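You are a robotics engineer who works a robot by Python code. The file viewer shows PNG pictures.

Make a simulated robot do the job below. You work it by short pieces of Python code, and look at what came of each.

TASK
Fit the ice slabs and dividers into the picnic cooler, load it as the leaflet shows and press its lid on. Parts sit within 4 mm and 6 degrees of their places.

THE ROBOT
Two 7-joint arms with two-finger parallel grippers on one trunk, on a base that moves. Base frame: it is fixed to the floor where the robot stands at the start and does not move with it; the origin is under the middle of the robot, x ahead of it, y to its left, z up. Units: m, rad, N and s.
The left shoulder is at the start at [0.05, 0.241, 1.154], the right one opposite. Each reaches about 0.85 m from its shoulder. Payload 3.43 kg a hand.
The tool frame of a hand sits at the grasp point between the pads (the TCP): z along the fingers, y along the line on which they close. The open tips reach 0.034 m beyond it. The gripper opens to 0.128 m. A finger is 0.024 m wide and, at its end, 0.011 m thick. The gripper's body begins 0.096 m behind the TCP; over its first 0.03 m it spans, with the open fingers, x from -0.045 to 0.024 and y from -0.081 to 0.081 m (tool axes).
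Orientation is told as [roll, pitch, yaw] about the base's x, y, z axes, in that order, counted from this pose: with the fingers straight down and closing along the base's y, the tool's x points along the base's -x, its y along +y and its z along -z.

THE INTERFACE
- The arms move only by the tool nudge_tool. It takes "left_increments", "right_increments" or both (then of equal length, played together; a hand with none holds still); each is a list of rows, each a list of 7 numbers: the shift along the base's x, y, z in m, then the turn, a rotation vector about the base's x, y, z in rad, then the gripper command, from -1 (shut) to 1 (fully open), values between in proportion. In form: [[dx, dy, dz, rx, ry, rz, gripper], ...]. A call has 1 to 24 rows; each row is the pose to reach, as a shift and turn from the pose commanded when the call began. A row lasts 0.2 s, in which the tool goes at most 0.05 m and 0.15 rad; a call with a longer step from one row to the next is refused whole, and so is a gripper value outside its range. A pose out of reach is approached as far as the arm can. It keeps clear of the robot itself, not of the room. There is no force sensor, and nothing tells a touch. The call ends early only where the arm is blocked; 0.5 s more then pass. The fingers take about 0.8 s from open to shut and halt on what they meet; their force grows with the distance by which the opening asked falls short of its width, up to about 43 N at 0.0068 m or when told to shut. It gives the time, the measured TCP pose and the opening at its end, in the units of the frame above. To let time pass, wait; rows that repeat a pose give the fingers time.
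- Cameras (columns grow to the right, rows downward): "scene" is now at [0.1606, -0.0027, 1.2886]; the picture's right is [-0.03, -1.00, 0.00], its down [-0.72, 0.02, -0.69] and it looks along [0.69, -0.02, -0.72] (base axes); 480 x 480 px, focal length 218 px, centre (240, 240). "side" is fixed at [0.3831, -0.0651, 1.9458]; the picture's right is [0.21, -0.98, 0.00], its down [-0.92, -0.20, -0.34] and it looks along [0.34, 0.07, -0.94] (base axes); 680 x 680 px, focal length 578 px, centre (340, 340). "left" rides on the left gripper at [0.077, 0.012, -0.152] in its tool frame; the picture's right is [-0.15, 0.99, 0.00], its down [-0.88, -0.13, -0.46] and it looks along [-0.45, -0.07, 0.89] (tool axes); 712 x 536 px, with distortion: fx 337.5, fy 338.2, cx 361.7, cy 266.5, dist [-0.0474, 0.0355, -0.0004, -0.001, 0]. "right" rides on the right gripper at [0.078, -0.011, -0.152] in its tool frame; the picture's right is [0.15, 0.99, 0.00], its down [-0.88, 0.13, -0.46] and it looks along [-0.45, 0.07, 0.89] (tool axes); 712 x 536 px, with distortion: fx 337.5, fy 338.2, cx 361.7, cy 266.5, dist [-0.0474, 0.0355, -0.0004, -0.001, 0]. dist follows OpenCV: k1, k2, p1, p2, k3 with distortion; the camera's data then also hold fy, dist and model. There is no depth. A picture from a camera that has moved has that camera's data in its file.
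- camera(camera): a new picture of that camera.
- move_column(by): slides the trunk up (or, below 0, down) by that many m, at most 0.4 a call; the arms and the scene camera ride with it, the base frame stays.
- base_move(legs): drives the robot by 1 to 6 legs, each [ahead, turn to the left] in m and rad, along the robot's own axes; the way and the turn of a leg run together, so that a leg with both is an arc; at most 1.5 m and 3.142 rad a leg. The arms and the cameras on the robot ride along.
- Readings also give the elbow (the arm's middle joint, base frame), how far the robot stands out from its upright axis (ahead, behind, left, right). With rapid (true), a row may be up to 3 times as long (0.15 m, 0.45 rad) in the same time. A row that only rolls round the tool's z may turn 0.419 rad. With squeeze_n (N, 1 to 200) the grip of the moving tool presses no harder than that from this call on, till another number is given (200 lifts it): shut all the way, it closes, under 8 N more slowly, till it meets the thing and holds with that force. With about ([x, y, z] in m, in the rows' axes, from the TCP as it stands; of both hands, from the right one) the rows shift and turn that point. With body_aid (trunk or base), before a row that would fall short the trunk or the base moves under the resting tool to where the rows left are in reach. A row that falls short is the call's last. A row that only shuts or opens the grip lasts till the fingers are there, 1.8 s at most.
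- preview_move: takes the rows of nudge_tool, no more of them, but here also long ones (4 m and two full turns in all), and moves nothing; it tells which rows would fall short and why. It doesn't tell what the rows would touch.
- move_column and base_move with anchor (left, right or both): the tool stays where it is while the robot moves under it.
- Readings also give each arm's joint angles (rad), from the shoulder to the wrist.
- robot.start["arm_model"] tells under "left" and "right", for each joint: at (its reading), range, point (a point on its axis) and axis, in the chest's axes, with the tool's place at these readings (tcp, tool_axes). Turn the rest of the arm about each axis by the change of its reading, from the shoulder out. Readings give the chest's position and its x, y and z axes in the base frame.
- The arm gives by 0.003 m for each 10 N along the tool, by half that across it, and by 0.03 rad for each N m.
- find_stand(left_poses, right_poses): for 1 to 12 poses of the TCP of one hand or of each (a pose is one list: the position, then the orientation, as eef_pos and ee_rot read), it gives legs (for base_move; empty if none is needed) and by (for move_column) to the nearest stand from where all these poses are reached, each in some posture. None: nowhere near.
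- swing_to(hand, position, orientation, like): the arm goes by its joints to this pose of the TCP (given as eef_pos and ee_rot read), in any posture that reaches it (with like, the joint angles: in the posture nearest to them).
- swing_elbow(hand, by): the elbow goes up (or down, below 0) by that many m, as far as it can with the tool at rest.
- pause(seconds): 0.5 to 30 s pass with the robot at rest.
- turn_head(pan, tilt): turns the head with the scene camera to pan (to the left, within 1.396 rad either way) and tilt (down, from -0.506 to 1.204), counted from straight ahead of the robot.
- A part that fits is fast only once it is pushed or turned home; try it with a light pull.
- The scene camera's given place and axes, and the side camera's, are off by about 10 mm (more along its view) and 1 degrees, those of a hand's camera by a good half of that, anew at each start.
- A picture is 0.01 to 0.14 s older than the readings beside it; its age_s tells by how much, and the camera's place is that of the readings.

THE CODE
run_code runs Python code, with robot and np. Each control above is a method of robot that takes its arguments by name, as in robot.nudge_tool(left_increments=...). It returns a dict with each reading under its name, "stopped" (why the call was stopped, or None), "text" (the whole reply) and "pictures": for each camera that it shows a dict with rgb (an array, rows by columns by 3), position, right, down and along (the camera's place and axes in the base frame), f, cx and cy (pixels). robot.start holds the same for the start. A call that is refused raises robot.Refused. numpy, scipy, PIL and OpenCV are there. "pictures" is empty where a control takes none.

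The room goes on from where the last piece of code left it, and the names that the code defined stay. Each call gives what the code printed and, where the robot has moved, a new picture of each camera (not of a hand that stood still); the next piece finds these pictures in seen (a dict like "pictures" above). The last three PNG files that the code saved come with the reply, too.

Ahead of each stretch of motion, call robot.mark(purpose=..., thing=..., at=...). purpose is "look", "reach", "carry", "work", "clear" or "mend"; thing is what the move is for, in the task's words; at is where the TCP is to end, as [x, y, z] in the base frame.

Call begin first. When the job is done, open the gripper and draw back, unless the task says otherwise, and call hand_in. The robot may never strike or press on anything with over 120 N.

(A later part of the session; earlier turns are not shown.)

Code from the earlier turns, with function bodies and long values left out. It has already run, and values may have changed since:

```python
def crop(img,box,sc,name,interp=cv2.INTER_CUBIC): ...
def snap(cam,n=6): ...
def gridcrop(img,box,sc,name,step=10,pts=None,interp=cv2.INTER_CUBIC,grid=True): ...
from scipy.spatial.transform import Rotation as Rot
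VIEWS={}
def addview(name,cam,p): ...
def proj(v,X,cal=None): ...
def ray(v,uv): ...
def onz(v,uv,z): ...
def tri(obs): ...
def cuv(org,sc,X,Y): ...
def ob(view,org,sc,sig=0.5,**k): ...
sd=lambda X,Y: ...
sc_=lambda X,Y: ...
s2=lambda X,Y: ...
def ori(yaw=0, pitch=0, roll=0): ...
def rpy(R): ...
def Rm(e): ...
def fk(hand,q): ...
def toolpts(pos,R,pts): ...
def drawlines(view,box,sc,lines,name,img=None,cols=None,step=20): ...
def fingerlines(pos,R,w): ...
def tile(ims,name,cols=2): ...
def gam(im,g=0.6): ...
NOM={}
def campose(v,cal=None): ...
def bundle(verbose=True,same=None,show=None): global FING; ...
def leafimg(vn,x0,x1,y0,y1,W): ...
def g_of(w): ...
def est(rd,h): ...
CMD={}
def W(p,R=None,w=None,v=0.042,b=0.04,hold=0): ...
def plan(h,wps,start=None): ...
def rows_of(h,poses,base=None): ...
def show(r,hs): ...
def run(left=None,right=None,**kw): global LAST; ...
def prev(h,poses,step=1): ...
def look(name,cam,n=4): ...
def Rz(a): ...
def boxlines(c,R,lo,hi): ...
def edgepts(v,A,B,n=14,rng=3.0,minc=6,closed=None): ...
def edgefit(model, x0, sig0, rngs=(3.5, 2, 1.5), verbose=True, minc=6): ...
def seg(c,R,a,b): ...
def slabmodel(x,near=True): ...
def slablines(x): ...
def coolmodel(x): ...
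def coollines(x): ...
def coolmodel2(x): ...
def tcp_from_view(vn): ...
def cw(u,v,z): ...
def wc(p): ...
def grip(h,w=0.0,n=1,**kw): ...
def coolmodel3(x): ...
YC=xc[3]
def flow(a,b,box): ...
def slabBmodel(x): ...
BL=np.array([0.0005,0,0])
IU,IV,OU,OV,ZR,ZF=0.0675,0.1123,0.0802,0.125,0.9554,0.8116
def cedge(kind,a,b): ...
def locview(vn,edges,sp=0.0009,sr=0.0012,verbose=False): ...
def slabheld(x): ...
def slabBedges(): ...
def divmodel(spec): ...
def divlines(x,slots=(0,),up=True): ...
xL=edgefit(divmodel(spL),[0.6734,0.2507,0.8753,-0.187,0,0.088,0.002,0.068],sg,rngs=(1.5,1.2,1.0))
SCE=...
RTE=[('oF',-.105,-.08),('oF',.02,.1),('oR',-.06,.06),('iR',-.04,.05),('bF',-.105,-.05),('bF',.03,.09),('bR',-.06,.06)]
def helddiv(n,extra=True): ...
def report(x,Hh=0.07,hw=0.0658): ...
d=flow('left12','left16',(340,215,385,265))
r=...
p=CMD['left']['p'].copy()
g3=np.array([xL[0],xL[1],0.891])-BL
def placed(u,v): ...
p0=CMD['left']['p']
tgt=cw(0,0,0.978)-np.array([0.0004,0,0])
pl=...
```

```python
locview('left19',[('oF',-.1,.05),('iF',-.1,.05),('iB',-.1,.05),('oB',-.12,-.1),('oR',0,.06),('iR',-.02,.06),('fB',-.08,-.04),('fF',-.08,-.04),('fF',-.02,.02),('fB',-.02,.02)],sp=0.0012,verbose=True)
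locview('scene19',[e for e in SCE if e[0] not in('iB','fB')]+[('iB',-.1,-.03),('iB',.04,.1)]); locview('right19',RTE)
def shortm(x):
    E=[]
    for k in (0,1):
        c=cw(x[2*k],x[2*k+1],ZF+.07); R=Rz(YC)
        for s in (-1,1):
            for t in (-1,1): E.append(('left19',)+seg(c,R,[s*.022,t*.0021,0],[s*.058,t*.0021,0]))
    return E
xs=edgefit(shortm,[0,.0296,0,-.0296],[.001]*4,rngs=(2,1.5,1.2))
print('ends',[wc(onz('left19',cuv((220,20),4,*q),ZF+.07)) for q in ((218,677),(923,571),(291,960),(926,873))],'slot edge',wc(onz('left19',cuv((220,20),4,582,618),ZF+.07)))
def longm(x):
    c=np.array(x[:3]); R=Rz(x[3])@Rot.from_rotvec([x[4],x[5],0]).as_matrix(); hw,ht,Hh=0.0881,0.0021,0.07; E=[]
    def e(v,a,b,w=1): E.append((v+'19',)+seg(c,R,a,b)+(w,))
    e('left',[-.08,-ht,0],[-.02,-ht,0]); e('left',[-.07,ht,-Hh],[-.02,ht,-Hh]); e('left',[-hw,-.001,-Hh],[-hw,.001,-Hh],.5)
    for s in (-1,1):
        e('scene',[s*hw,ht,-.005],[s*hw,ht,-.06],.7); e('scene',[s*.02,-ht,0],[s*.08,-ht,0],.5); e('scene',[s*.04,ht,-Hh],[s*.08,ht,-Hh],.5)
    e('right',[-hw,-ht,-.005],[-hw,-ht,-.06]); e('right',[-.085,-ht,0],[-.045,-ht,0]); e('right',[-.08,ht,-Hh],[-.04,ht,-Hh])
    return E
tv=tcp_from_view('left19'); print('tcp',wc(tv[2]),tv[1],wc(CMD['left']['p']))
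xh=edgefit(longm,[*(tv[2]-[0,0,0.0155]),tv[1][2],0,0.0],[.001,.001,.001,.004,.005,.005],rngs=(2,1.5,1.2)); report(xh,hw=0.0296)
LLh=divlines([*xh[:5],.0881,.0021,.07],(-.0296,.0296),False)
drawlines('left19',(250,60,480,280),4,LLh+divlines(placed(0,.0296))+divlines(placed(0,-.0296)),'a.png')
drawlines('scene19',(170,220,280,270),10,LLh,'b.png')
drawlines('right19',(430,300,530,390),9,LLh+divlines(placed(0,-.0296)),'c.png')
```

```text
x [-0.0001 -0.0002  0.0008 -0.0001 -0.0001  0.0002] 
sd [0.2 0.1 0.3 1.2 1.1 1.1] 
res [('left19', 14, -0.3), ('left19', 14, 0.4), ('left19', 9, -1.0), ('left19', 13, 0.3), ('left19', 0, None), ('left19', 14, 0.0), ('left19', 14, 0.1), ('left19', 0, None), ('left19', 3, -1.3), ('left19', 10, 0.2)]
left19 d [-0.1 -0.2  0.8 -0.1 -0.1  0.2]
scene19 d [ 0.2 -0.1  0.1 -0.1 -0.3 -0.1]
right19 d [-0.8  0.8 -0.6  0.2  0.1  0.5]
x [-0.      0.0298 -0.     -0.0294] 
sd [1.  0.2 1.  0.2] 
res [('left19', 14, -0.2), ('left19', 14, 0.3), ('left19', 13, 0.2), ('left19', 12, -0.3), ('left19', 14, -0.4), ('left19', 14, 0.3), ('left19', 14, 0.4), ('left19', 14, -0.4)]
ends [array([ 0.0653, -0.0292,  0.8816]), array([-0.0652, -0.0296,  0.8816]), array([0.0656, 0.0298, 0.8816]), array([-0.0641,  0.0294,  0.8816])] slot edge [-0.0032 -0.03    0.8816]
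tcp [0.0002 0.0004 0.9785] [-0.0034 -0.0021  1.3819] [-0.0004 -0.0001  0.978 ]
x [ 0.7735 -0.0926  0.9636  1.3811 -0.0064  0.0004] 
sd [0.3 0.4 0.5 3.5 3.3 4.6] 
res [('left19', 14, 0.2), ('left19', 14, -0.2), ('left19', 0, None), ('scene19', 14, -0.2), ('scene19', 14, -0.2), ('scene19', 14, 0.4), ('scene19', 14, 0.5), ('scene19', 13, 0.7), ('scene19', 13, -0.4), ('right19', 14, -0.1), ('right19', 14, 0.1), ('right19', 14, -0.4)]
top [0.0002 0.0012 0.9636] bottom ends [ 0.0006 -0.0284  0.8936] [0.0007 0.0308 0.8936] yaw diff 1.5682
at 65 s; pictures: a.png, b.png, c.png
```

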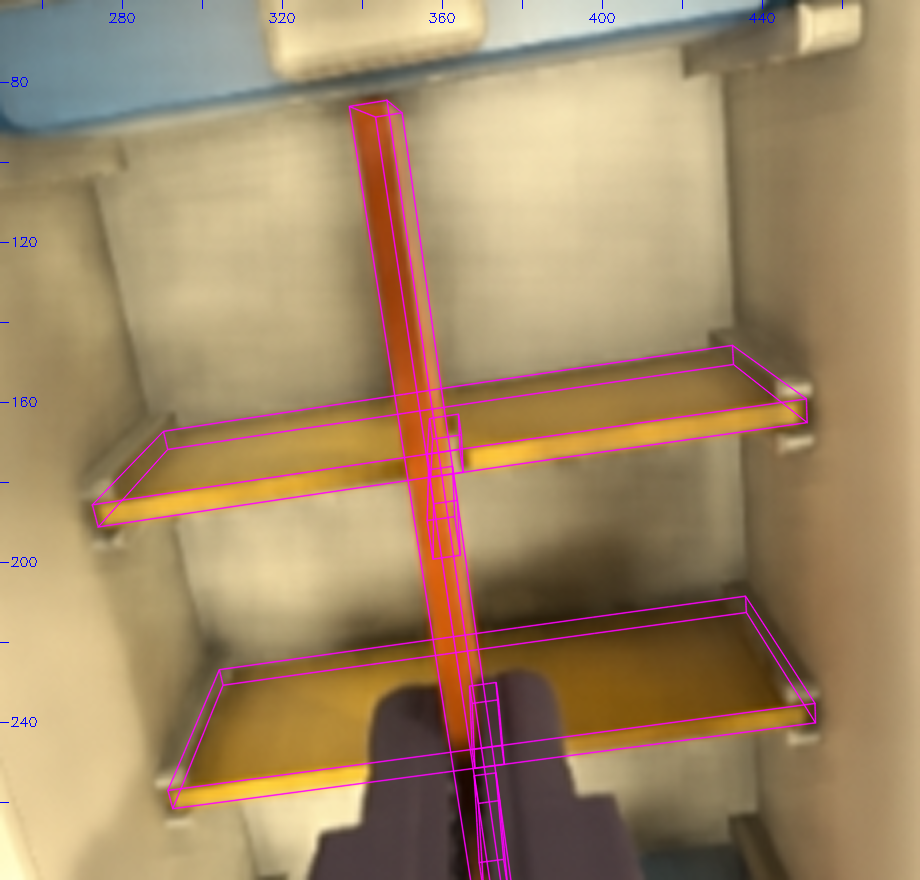

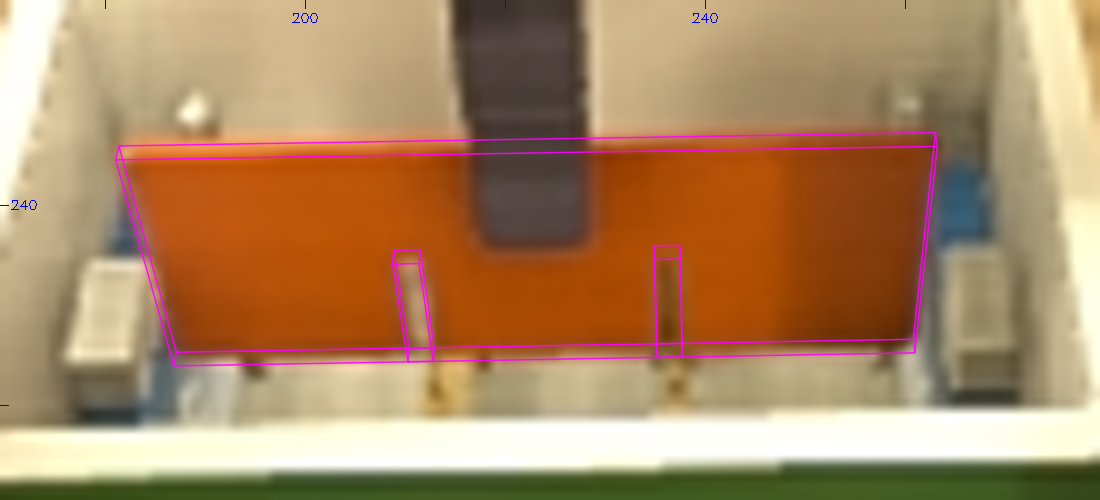

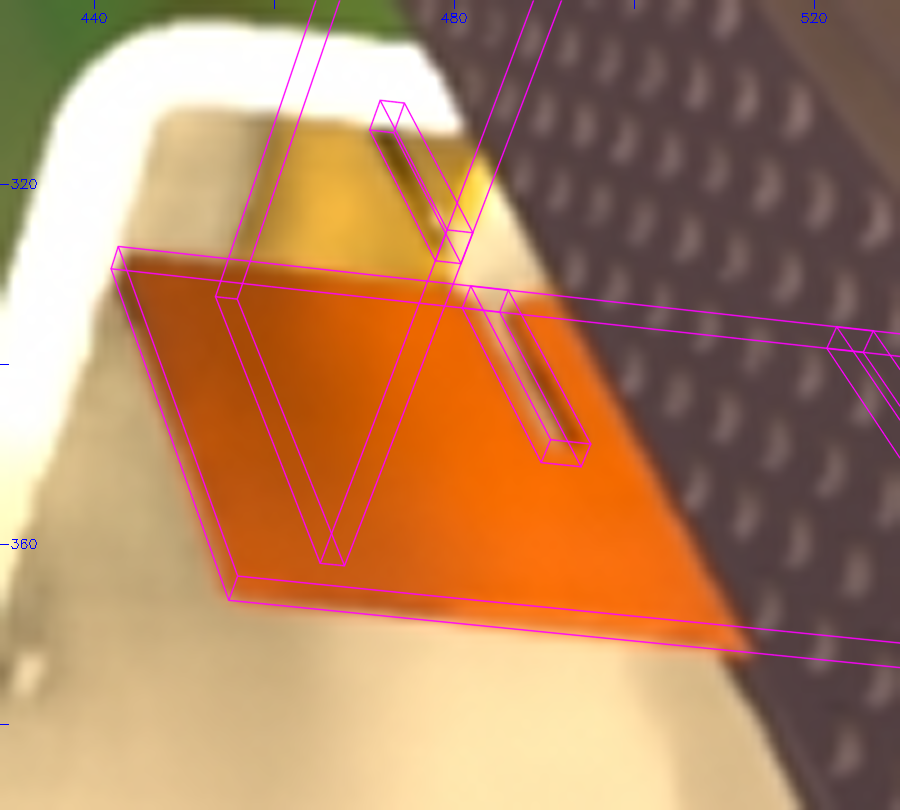

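```python
p=CMD['left']['p']+Rz(YC)@np.array([-0.0004,-0.001,0])
robot.mark(purpose="work",thing="long divider",at=[p[0],p[1],0.896])
r=run(left=plan('left',[W([p[0],p[1],0.974],ori(YC+np.pi/2),v=0.005,b=0.001),W([p[0],p[1],0.956],v=0.008)]))
look('left20','left'); look('right20','right'); look('scene20','scene')
d=flow('left19','left20',(332,78,352,100)); print(d)
gridcrop(VIEWS['left20']['rgb'],(250,60,480,280),4,'a.png')
gridcrop(VIEWS['right20']['rgb'],(430,300,530,390),9,'c.png')
```

```text
["left joints allow a turn about the tool's z of: [2.443, -3.84]"]
left t 66.7 pos [0.7733, -0.095, 0.9571] err mm [ 1.2 -0.4  1.1] rot err [ 0.003 -0.004 -0.003] w 0.003 q [1.876, 0.178, -1.885, 1.372, -1.223, 1.393, -0.464] elbow [0.6725, 0.1855, 1.2408] chest z 1.1528
(array([-0.53,  1.67], dtype=float32), 0.875)
at 67 s; pictures: scene, left, side, a.png, c.png
```

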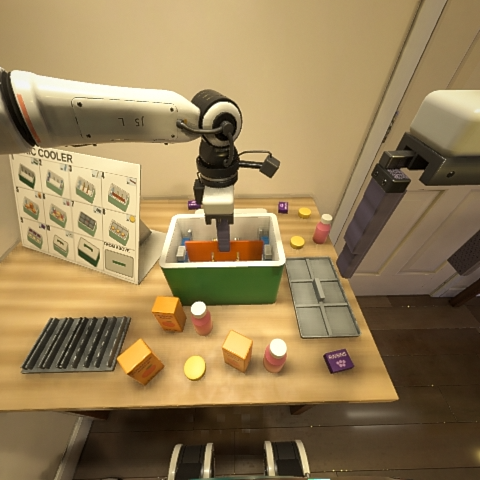

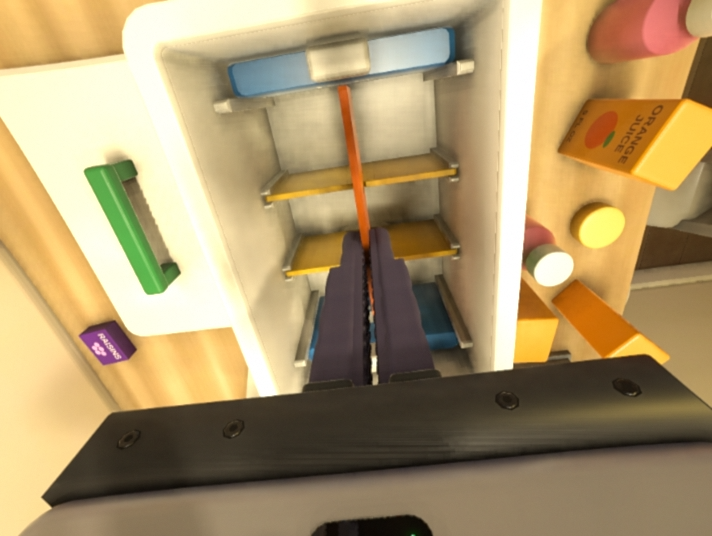

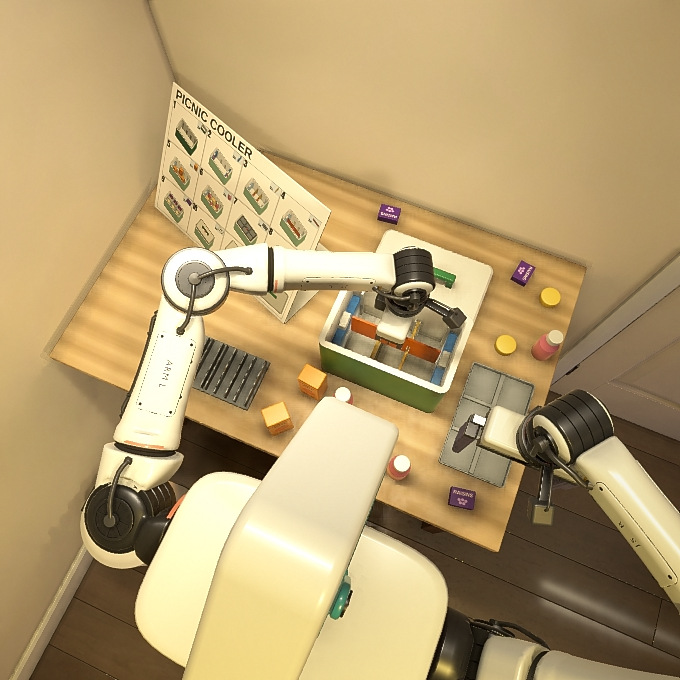

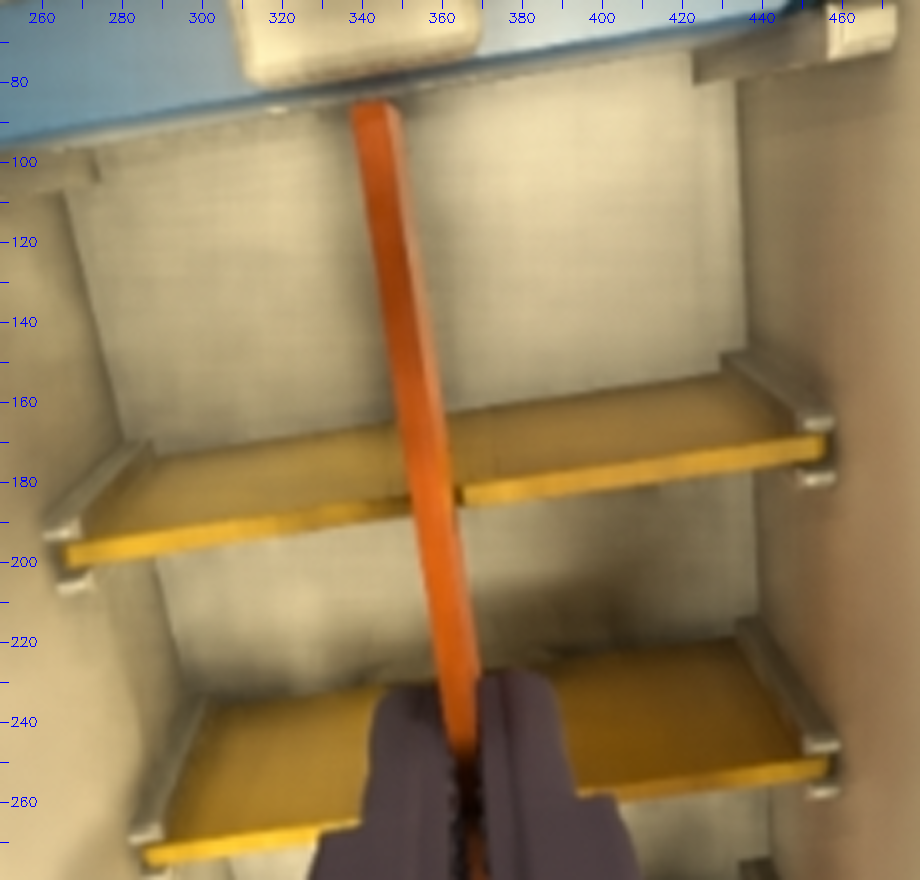

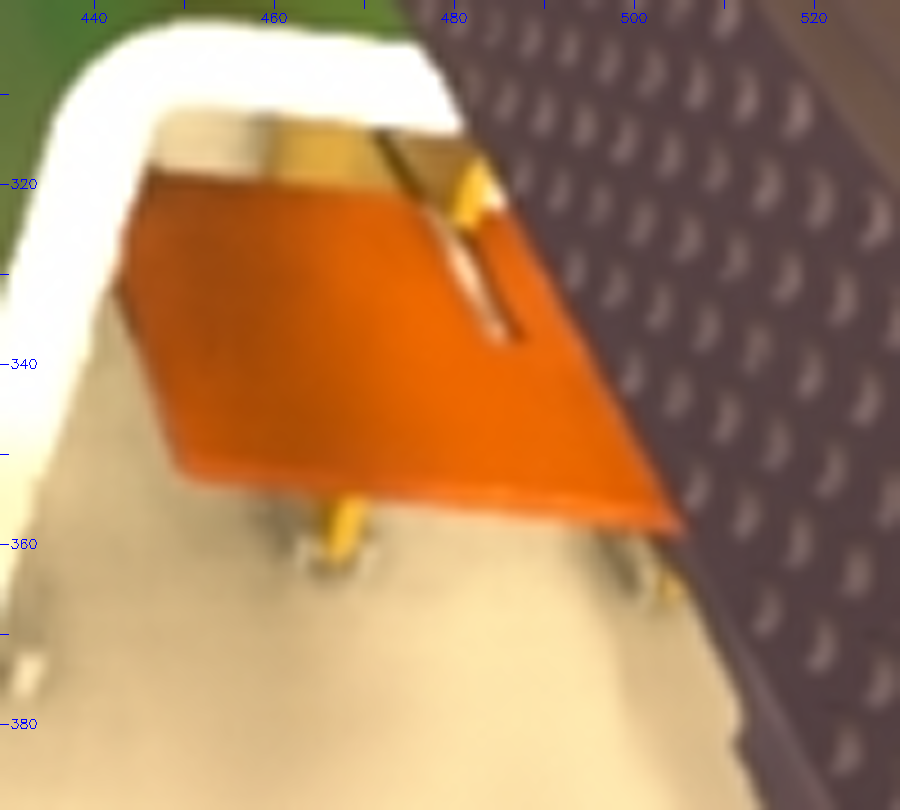

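```python
p=CMD['left']['p'].copy()
r=run(left=plan('left',[W([p[0],p[1],0.937],v=0.014),W([p[0],p[1],0.923],v=0.006)]))
look('left21','left'); d=flow('left20','left21',(352,228,376,262)); print(d)
if abs(r['left_eef_pos'][2]-0.923)<0.0027 and np.abs(d[0]).max()<1.5:
    r=run(left=plan('left',[W([p[0],p[1],0.903],v=0.014),W([p[0],p[1],0.8925],v=0.007)]))
look('left22','left'); look('right22','right'); look('scene22','scene')
gridcrop(VIEWS['left22']['rgb'],(200,40,540,340),3,'a.png')
gridcrop(VIEWS['right22']['rgb'],(430,300,530,390),9,'c.png')
```

```text
["left joints allow a turn about the tool's z of: [2.443, -3.665]"]
left t 68.3 pos [0.7718, -0.0951, 0.922] err mm [-0.3 -0.5 -1. ] rot err [ 0.003 -0.004 -0.003] w 0.003 q [1.829, 0.169, -1.93, 1.379, -1.255, 1.325, -0.456] elbow [0.6783, 0.1828, 1.2281] chest z 1.1533
(array([0.12, 1.67], dtype=float32), 0.97)
at 68 s; pictures: scene, left, side, a.png, c.png
```

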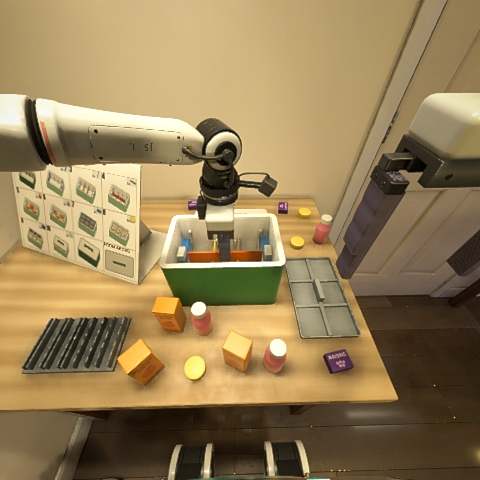

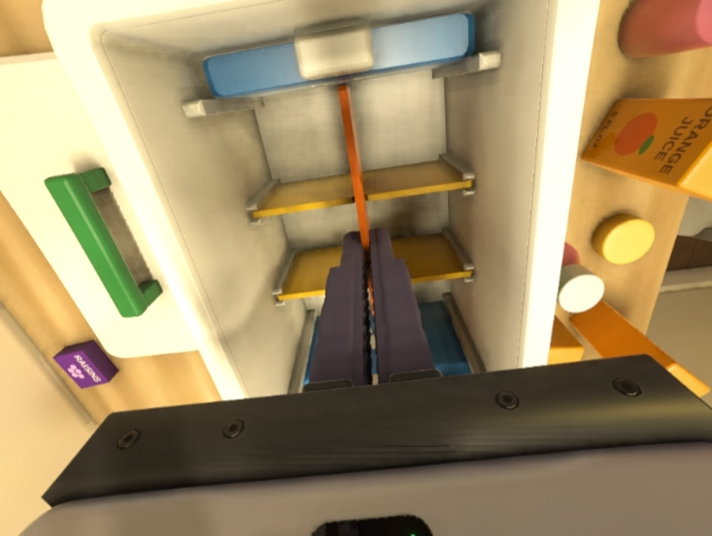

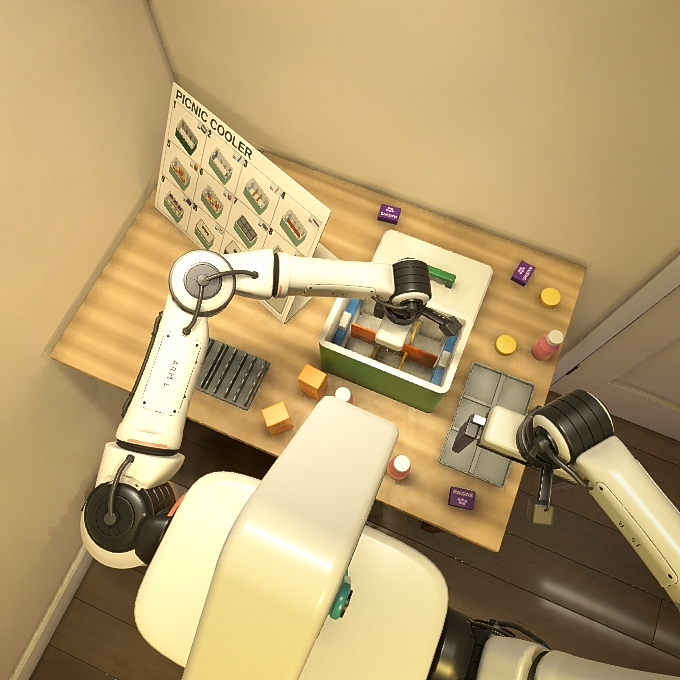

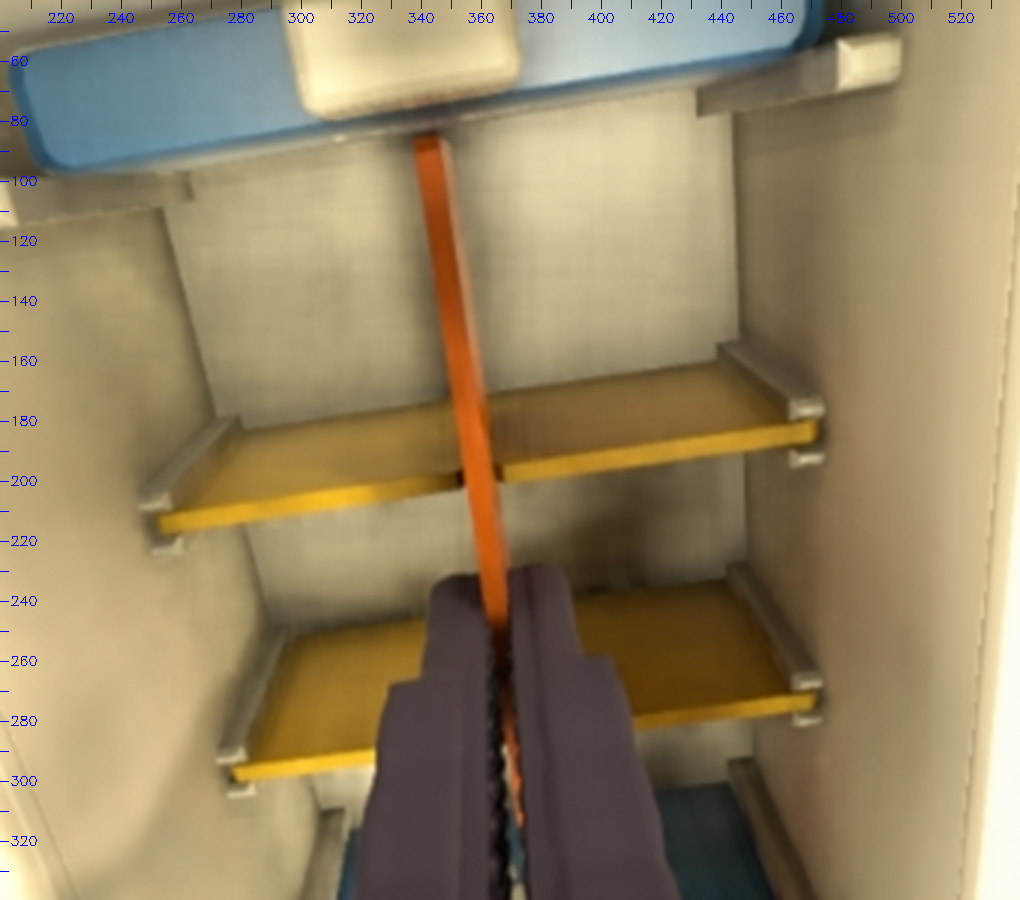

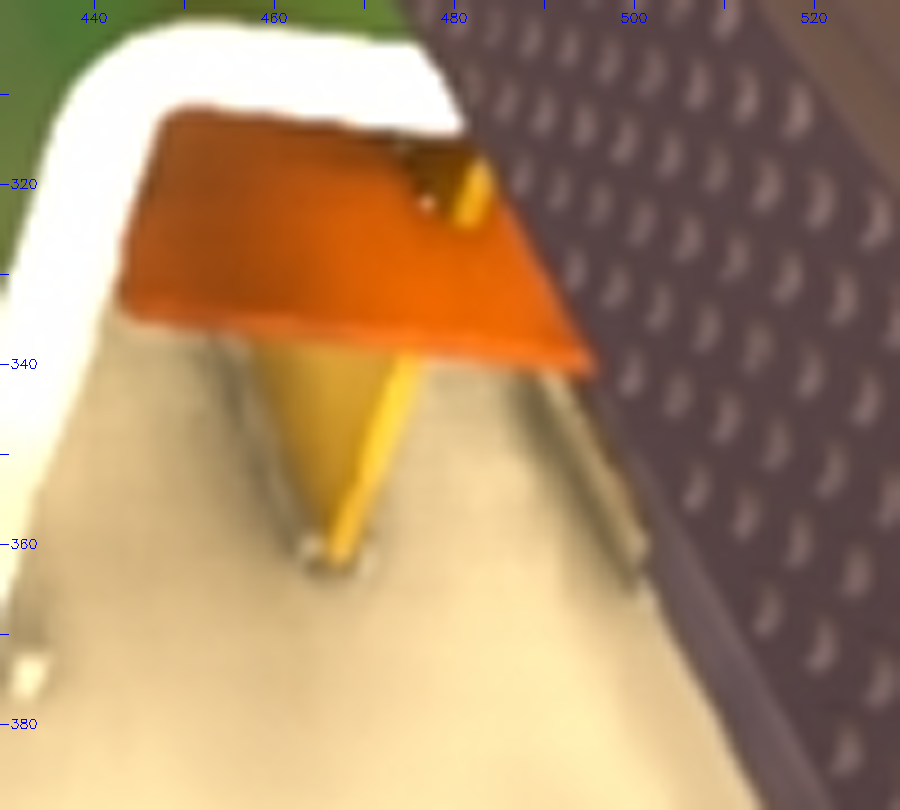

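```python
r=run(left=plan('left',[W([p[0],p[1],0.903],v=0.014),W([p[0],p[1],0.8925],v=0.007)]))
look('left22','left'); look('right22','right'); look('scene22','scene')
gridcrop(VIEWS['left22']['rgb'],(200,40,540,340),3,'a.png')
gridcrop(VIEWS['right22']['rgb'],(430,300,530,390),9,'c.png')
```

```text
["left joints allow a turn about the tool's z of: [2.443, -3.665]"]
left t 69.5 pos [0.7722, -0.094, 0.8959] err mm [0.1 0.6 3.4] rot err [ 0.001 -0.005 -0.003] w 0.003 q [1.782, 0.162, -1.953, 1.374, -1.29, 1.283, -0.45] elbow [0.6772, 0.1794, 1.2139] chest z 1.1543
at 70 s; pictures: scene, left, side, a.png, c.png
```

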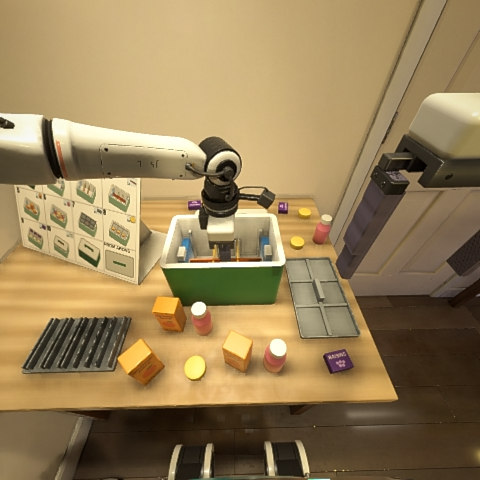

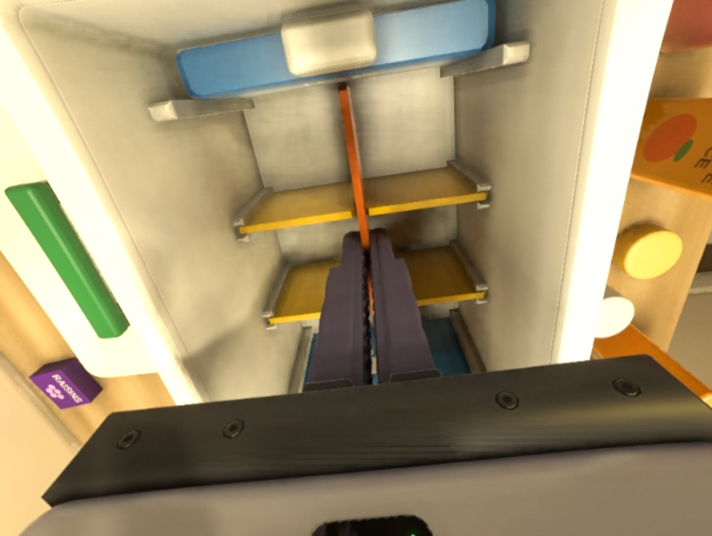

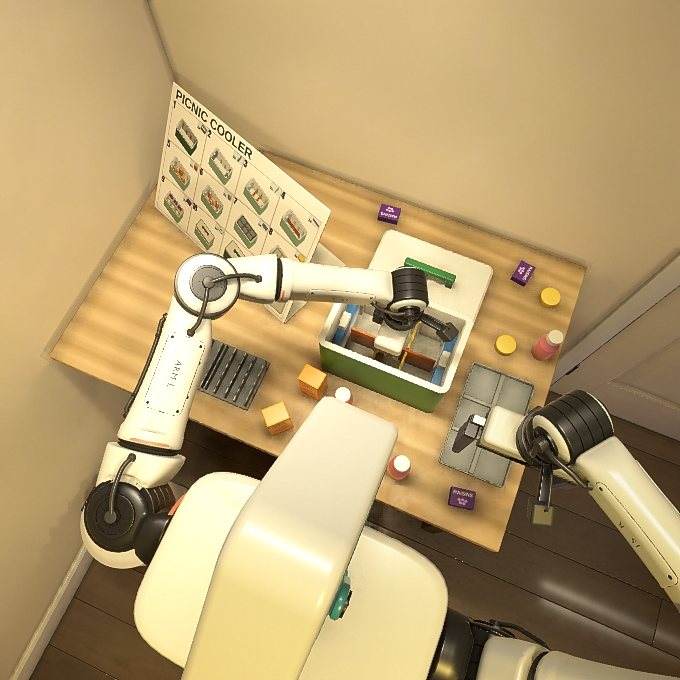

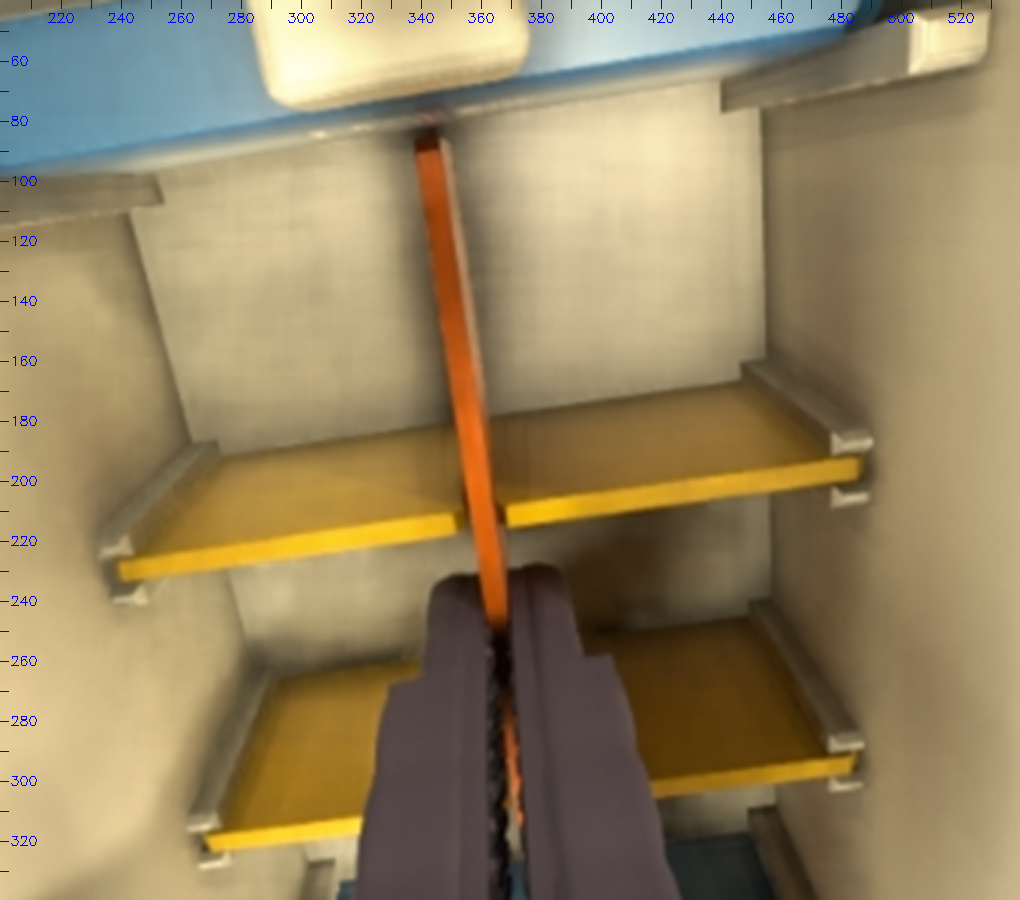

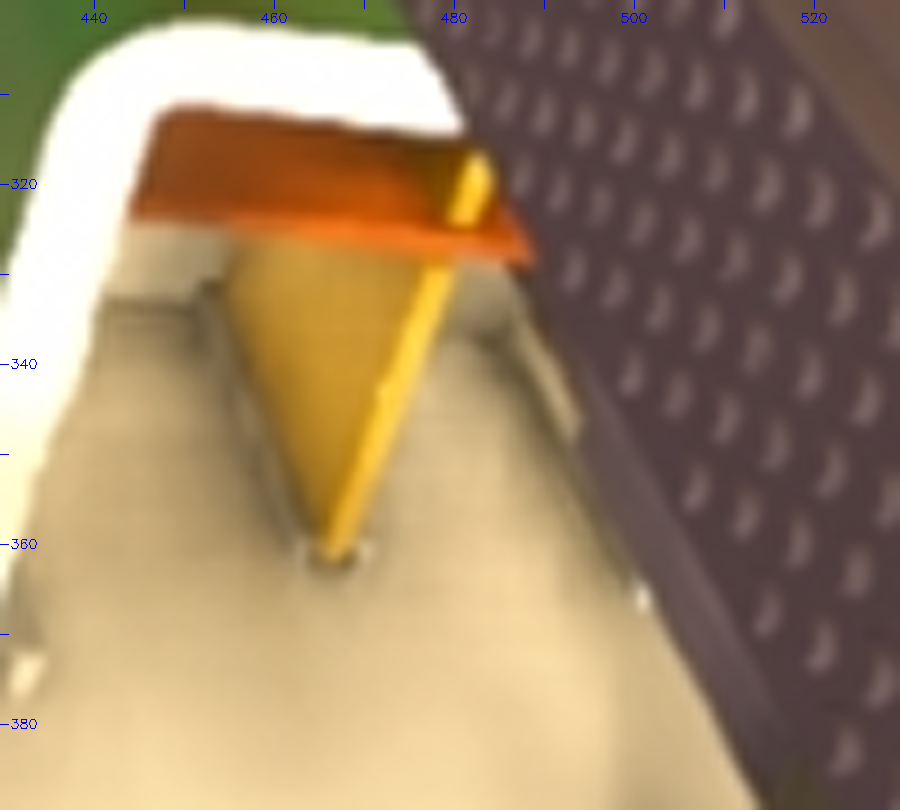

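```python
def rectfit(x0,views,hs=(0.017,0.0225),zs=0.0015,verbose=False,fix=0.0008):
    def model(x):
        c=np.array(x[:3]); R=Rz(x[3]); a,b=x[4:6]; E=[]
        for v in views:
            w=0.6 if v[0]=='s' else 1
            for s in (-1,1):
                E.append((v,)+seg(c,R,[s*a,-b*.75,0],[s*a,b*.75,0])+(w,)); E.append((v,)+seg(c,R,[-a*.75,s*b,0],[a*.75,s*b,0])+(w,))
        return E
    return edgefit(model,[*x0,*hs],[.002,.002,zs,.03,fix,fix],rngs=(2.5,1.8,1.5),verbose=verbose)
CART={}
CART['c1']=rectfit([0.5893,0.0926,0.8917,0.623],['left0','left2','left3','left4','scene2','side0'])
CART['c2']=rectfit([0.6736,0.0432,0.8917,-0.307],['left0','left1','left4','scene2','side0'])
CART['c3']=rectfit([0.5706,-0.0826,0.8917,-0.663],['left1','left7','left19','right0','right1','scene2','side0'])
print(CART)
def cartlines(x,H=0.0917): return boxlines(x[:3],Rz(x[3]),[-x[4],-x[5],-H],[x[4],x[5],0])
LC=sum([cartlines(x) for x in CART.values()],[])
tile([drawlines('left1',(190,0,440,160),3,LC,None),drawlines('left18',(0,130,200,410),2,LC,None),drawlines('left19',(490,80,712,370),2,LC,None),drawlines('scene22',(110,290,290,390),4,LC,None)],'a.png')
x=CART['c2']; p=CMD['left']['p'].copy(); g=np.array([x[0],x[1],0.911])-BL
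pl=plan('left',[W([p[0],p[1],1.03],ori(YC+np.pi/2-0.1),v=0.035,b=0.03),W([g[0],g[1],1.02],ori(x[3]+0.1),0.063,b=0.03),W(g,ori(x[3]),v=0.028)],start=dict(CMD['left'],w=0.022))
prev('left',pl)
```

```text
{'c1': array([0.5887, 0.0919, 0.8923, 0.616 , 0.0167, 0.0228]), 'c2': array([ 0.6737,  0.0429,  0.8922, -0.306 ,  0.0167,  0.0223]), 'c3': array([ 0.5708, -0.0825,  0.8922, -0.6648,  0.017 ,  0.0222])}
19 rows: every row is in reach
at 70 s; pictures: scene, side, a.png
```

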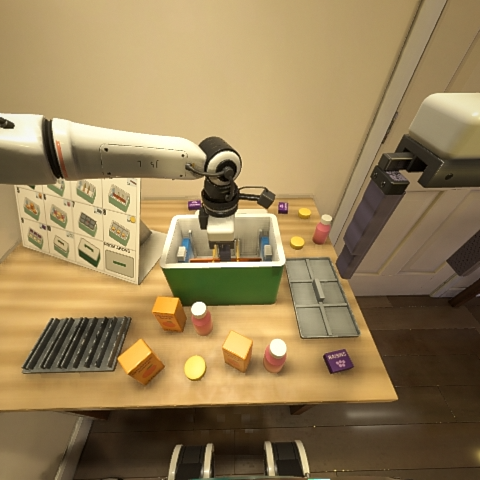

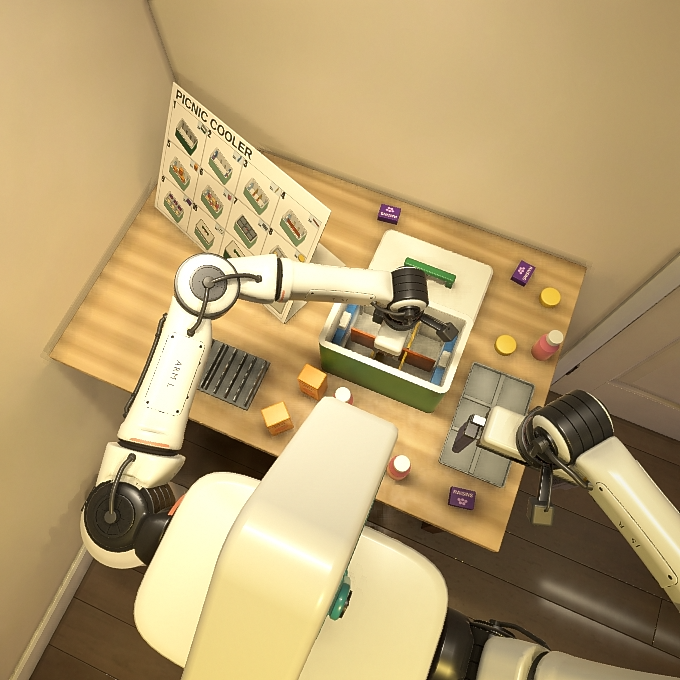

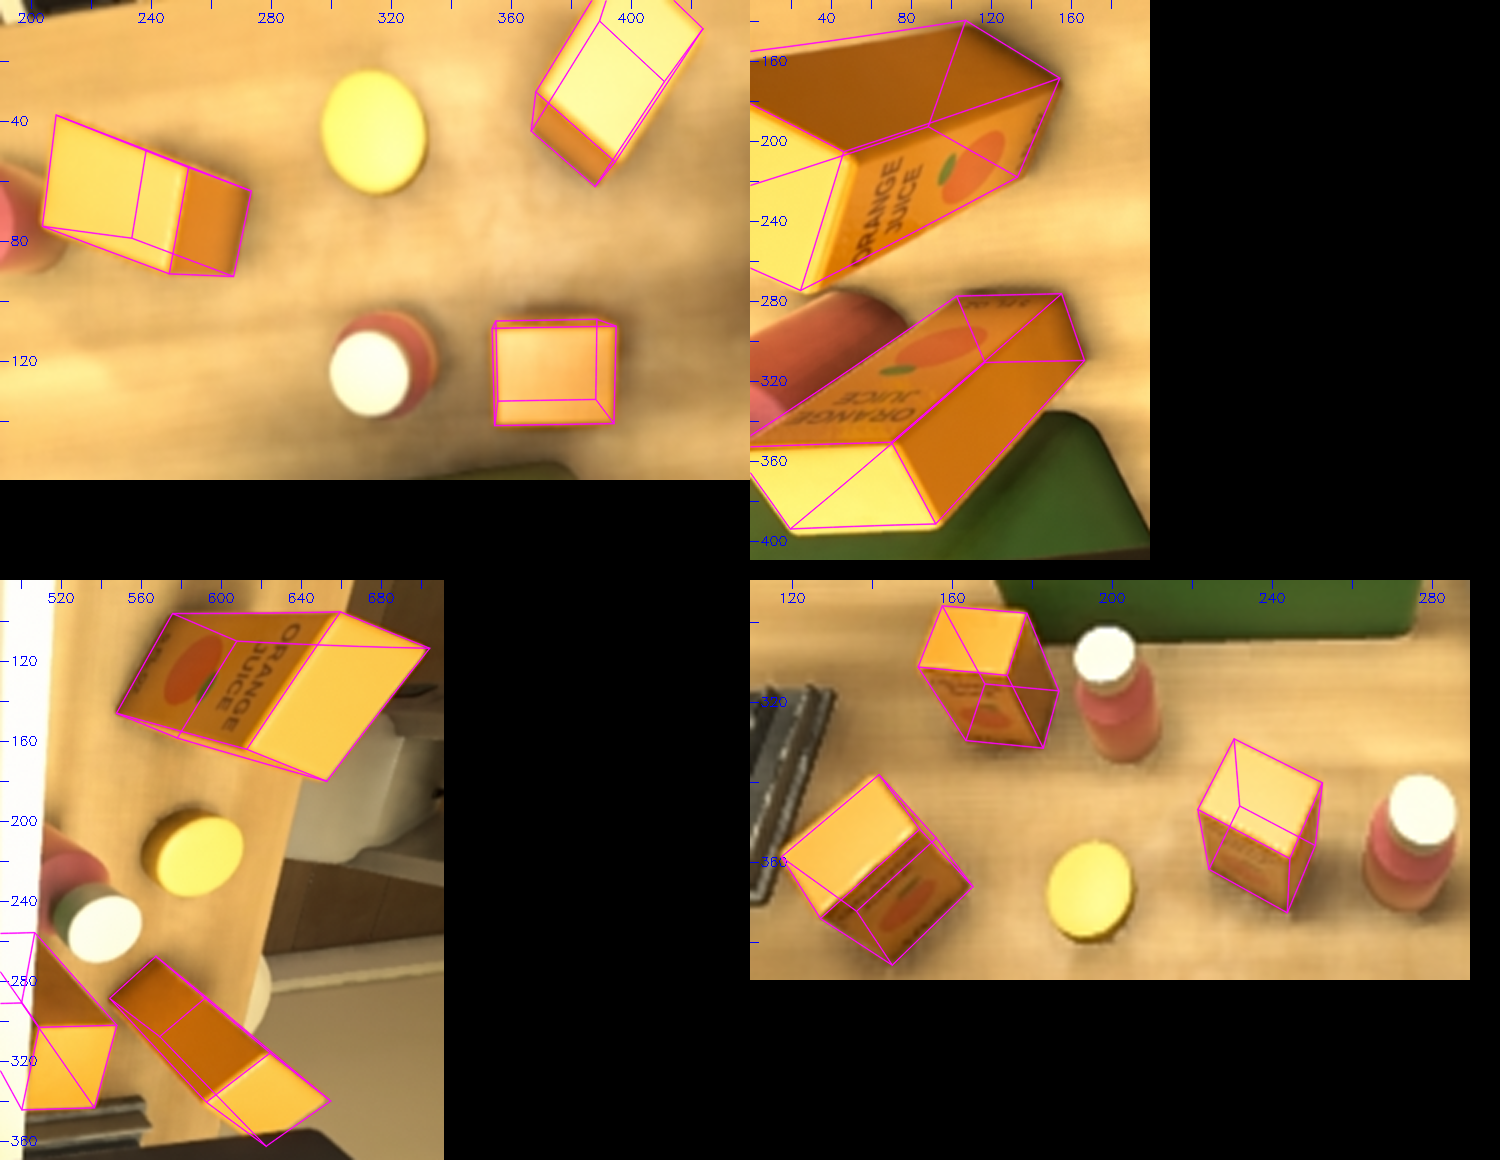

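```python
tile([leafimg('left6',0.25,0.52,0.38,0.72,600),leafimg('left2',0.72,1.0,0.38,0.72,600),leafimg('left2',0.48,0.76,0.38,0.72,600),leafimg('left1',0.0,0.28,0.68,1.0,600)],'a.png')
ims=[leafimg(v,0,0.52,0.1,1.0,650).astype(float) for v in ('scene7','scene9','scene14','scene18')]
tile([np.mean(ims,0).astype(np.uint8),leafimg('side18',0,0.52,0.1,1.0,650)],'b.png')
```

```text
at 70 s; pictures: a.png, b.png
```

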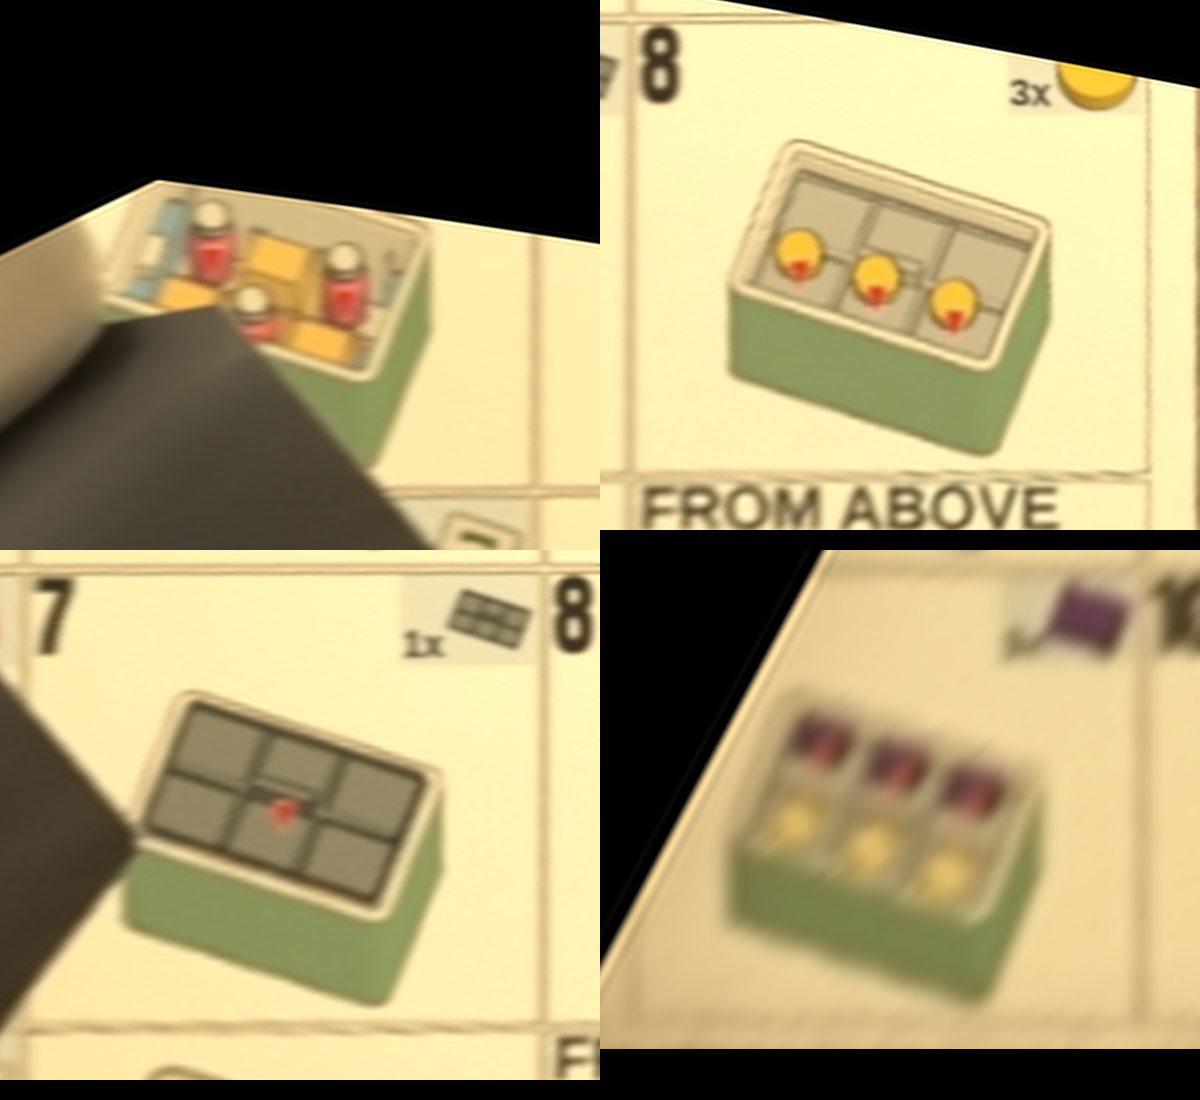

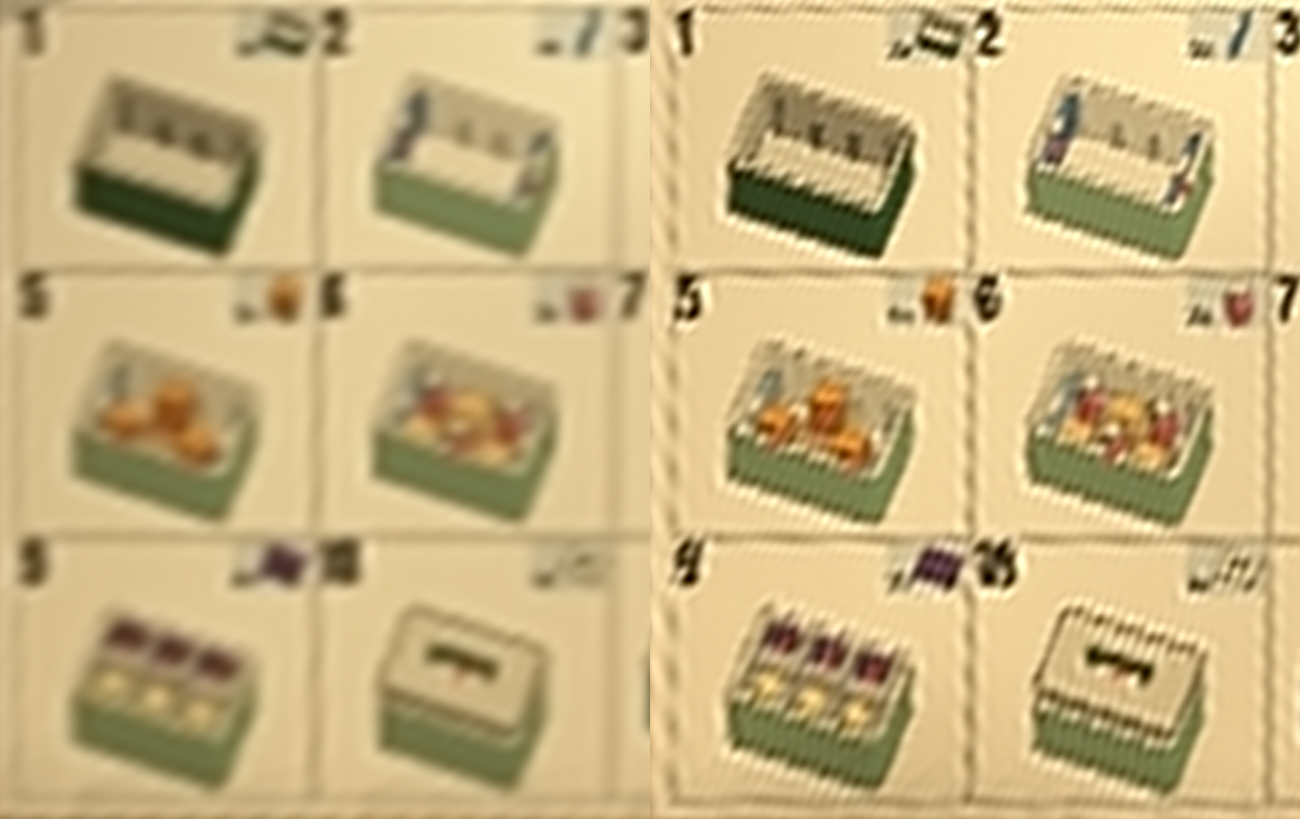

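```python
p=CMD['left']['p'].copy()
robot.mark(purpose="clear",thing="long divider",at=[p[0],p[1],0.896])
run(left=[dict(CMD['left'],p=np.array([p[0],p[1],0.8955]),w=0.022)]*3)
x=CART['c2']; g=np.array([x[0],x[1],0.911])-BL
robot.mark(purpose="reach",thing="first juice carton",at=list(g))
run(left=plan('left',[W([p[0],p[1],1.03],ori(YC+np.pi/2-0.1),v=0.035,b=0.03),W([g[0],g[1],1.02],ori(x[3]+0.1),0.063,b=0.03),W(g,ori(x[3]),v=0.028)]))
look('left23','left'); look('scene23','scene'); look('side23','side')
def toolview(vn):
    v=VIEWS[vn]; h=v['cam']; t=dict(v,position=NOM[h][0],R0=NOM[h][1],d=None); VIEWS[vn+'t']=t; return t
def inhand_rect(vn,ztop,hs,x0=(0,0),draw='a.png',H=0.02,sides=(1,1)):
    # box top in the tool frame (z along the fingers); returns x,y,z,yaw
    t=toolview(vn)
    def model(x):
        c=np.array(x[:3]); R=Rz(x[3]); a,b=hs; E=[]
        for s in (-1,1):
            E.append((t,)+seg(c,R,[s*a,-b*.6,0],[s*a,b*.6,0]))
            if sides[1]: E.append((t,)+seg(c,R,[-a*.7,s*b,0],[a*.7,s*b,0]))
        return E
    x=edgefit(model,[*x0,ztop,0],[.003,.003,.0008,.02],rngs=(6,4,2),verbose=False,minc=3)
    if draw: drawlines(vn+'t',(280,160,460,330),5,boxlines(x[:3],Rz(x[3]),[-hs[0],-hs[1],0],[hs[0],hs[1],H]),draw)
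    print('in hand',np.round(x*1000,1)); return x
ih=inhand_rect('left23',0.911-0.892,(0.017,0.0225))
drawlines('side23',(305,260,485,410),6,divlines(placed(0,.0296))+divlines(placed(0,-.0296))+divlines([*cw(0,0,ZF+.07),YC+np.pi/2,0,.0881,.0021,.07],()),'b.png')
```

```text
["left joints allow a turn about the tool's z of: [2.443, -3.665]"]
left t 70.2 pos [0.7729, -0.0933, 0.8954] err mm [ 0.8  1.3 -0.1] rot err [ 0.001 -0.003 -0.003] w 0.0219 q [1.782, 0.166, -1.953, 1.379, -1.292, 1.281, -0.449] elbow [0.6772, 0.1794, 1.2139] chest z 1.1541
["left joints allow a turn about the tool's z of: [1.047, -4.887]"]
left t 74.6 pos [0.6729, 0.0422, 0.9099] err mm [-0.3 -0.7 -1.1] rot err [0.003 0.003 0.003] w 0.063 q [1.758, 0.691, -1.805, 2.094, -1.501, 1.403, -1.881] elbow [0.6521, 0.3397, 1.1957] chest z 1.1538
in hand [ 0.4  0.8 18.5  0.4]
at 75 s; pictures: scene, left, side, a.png, b.png
```

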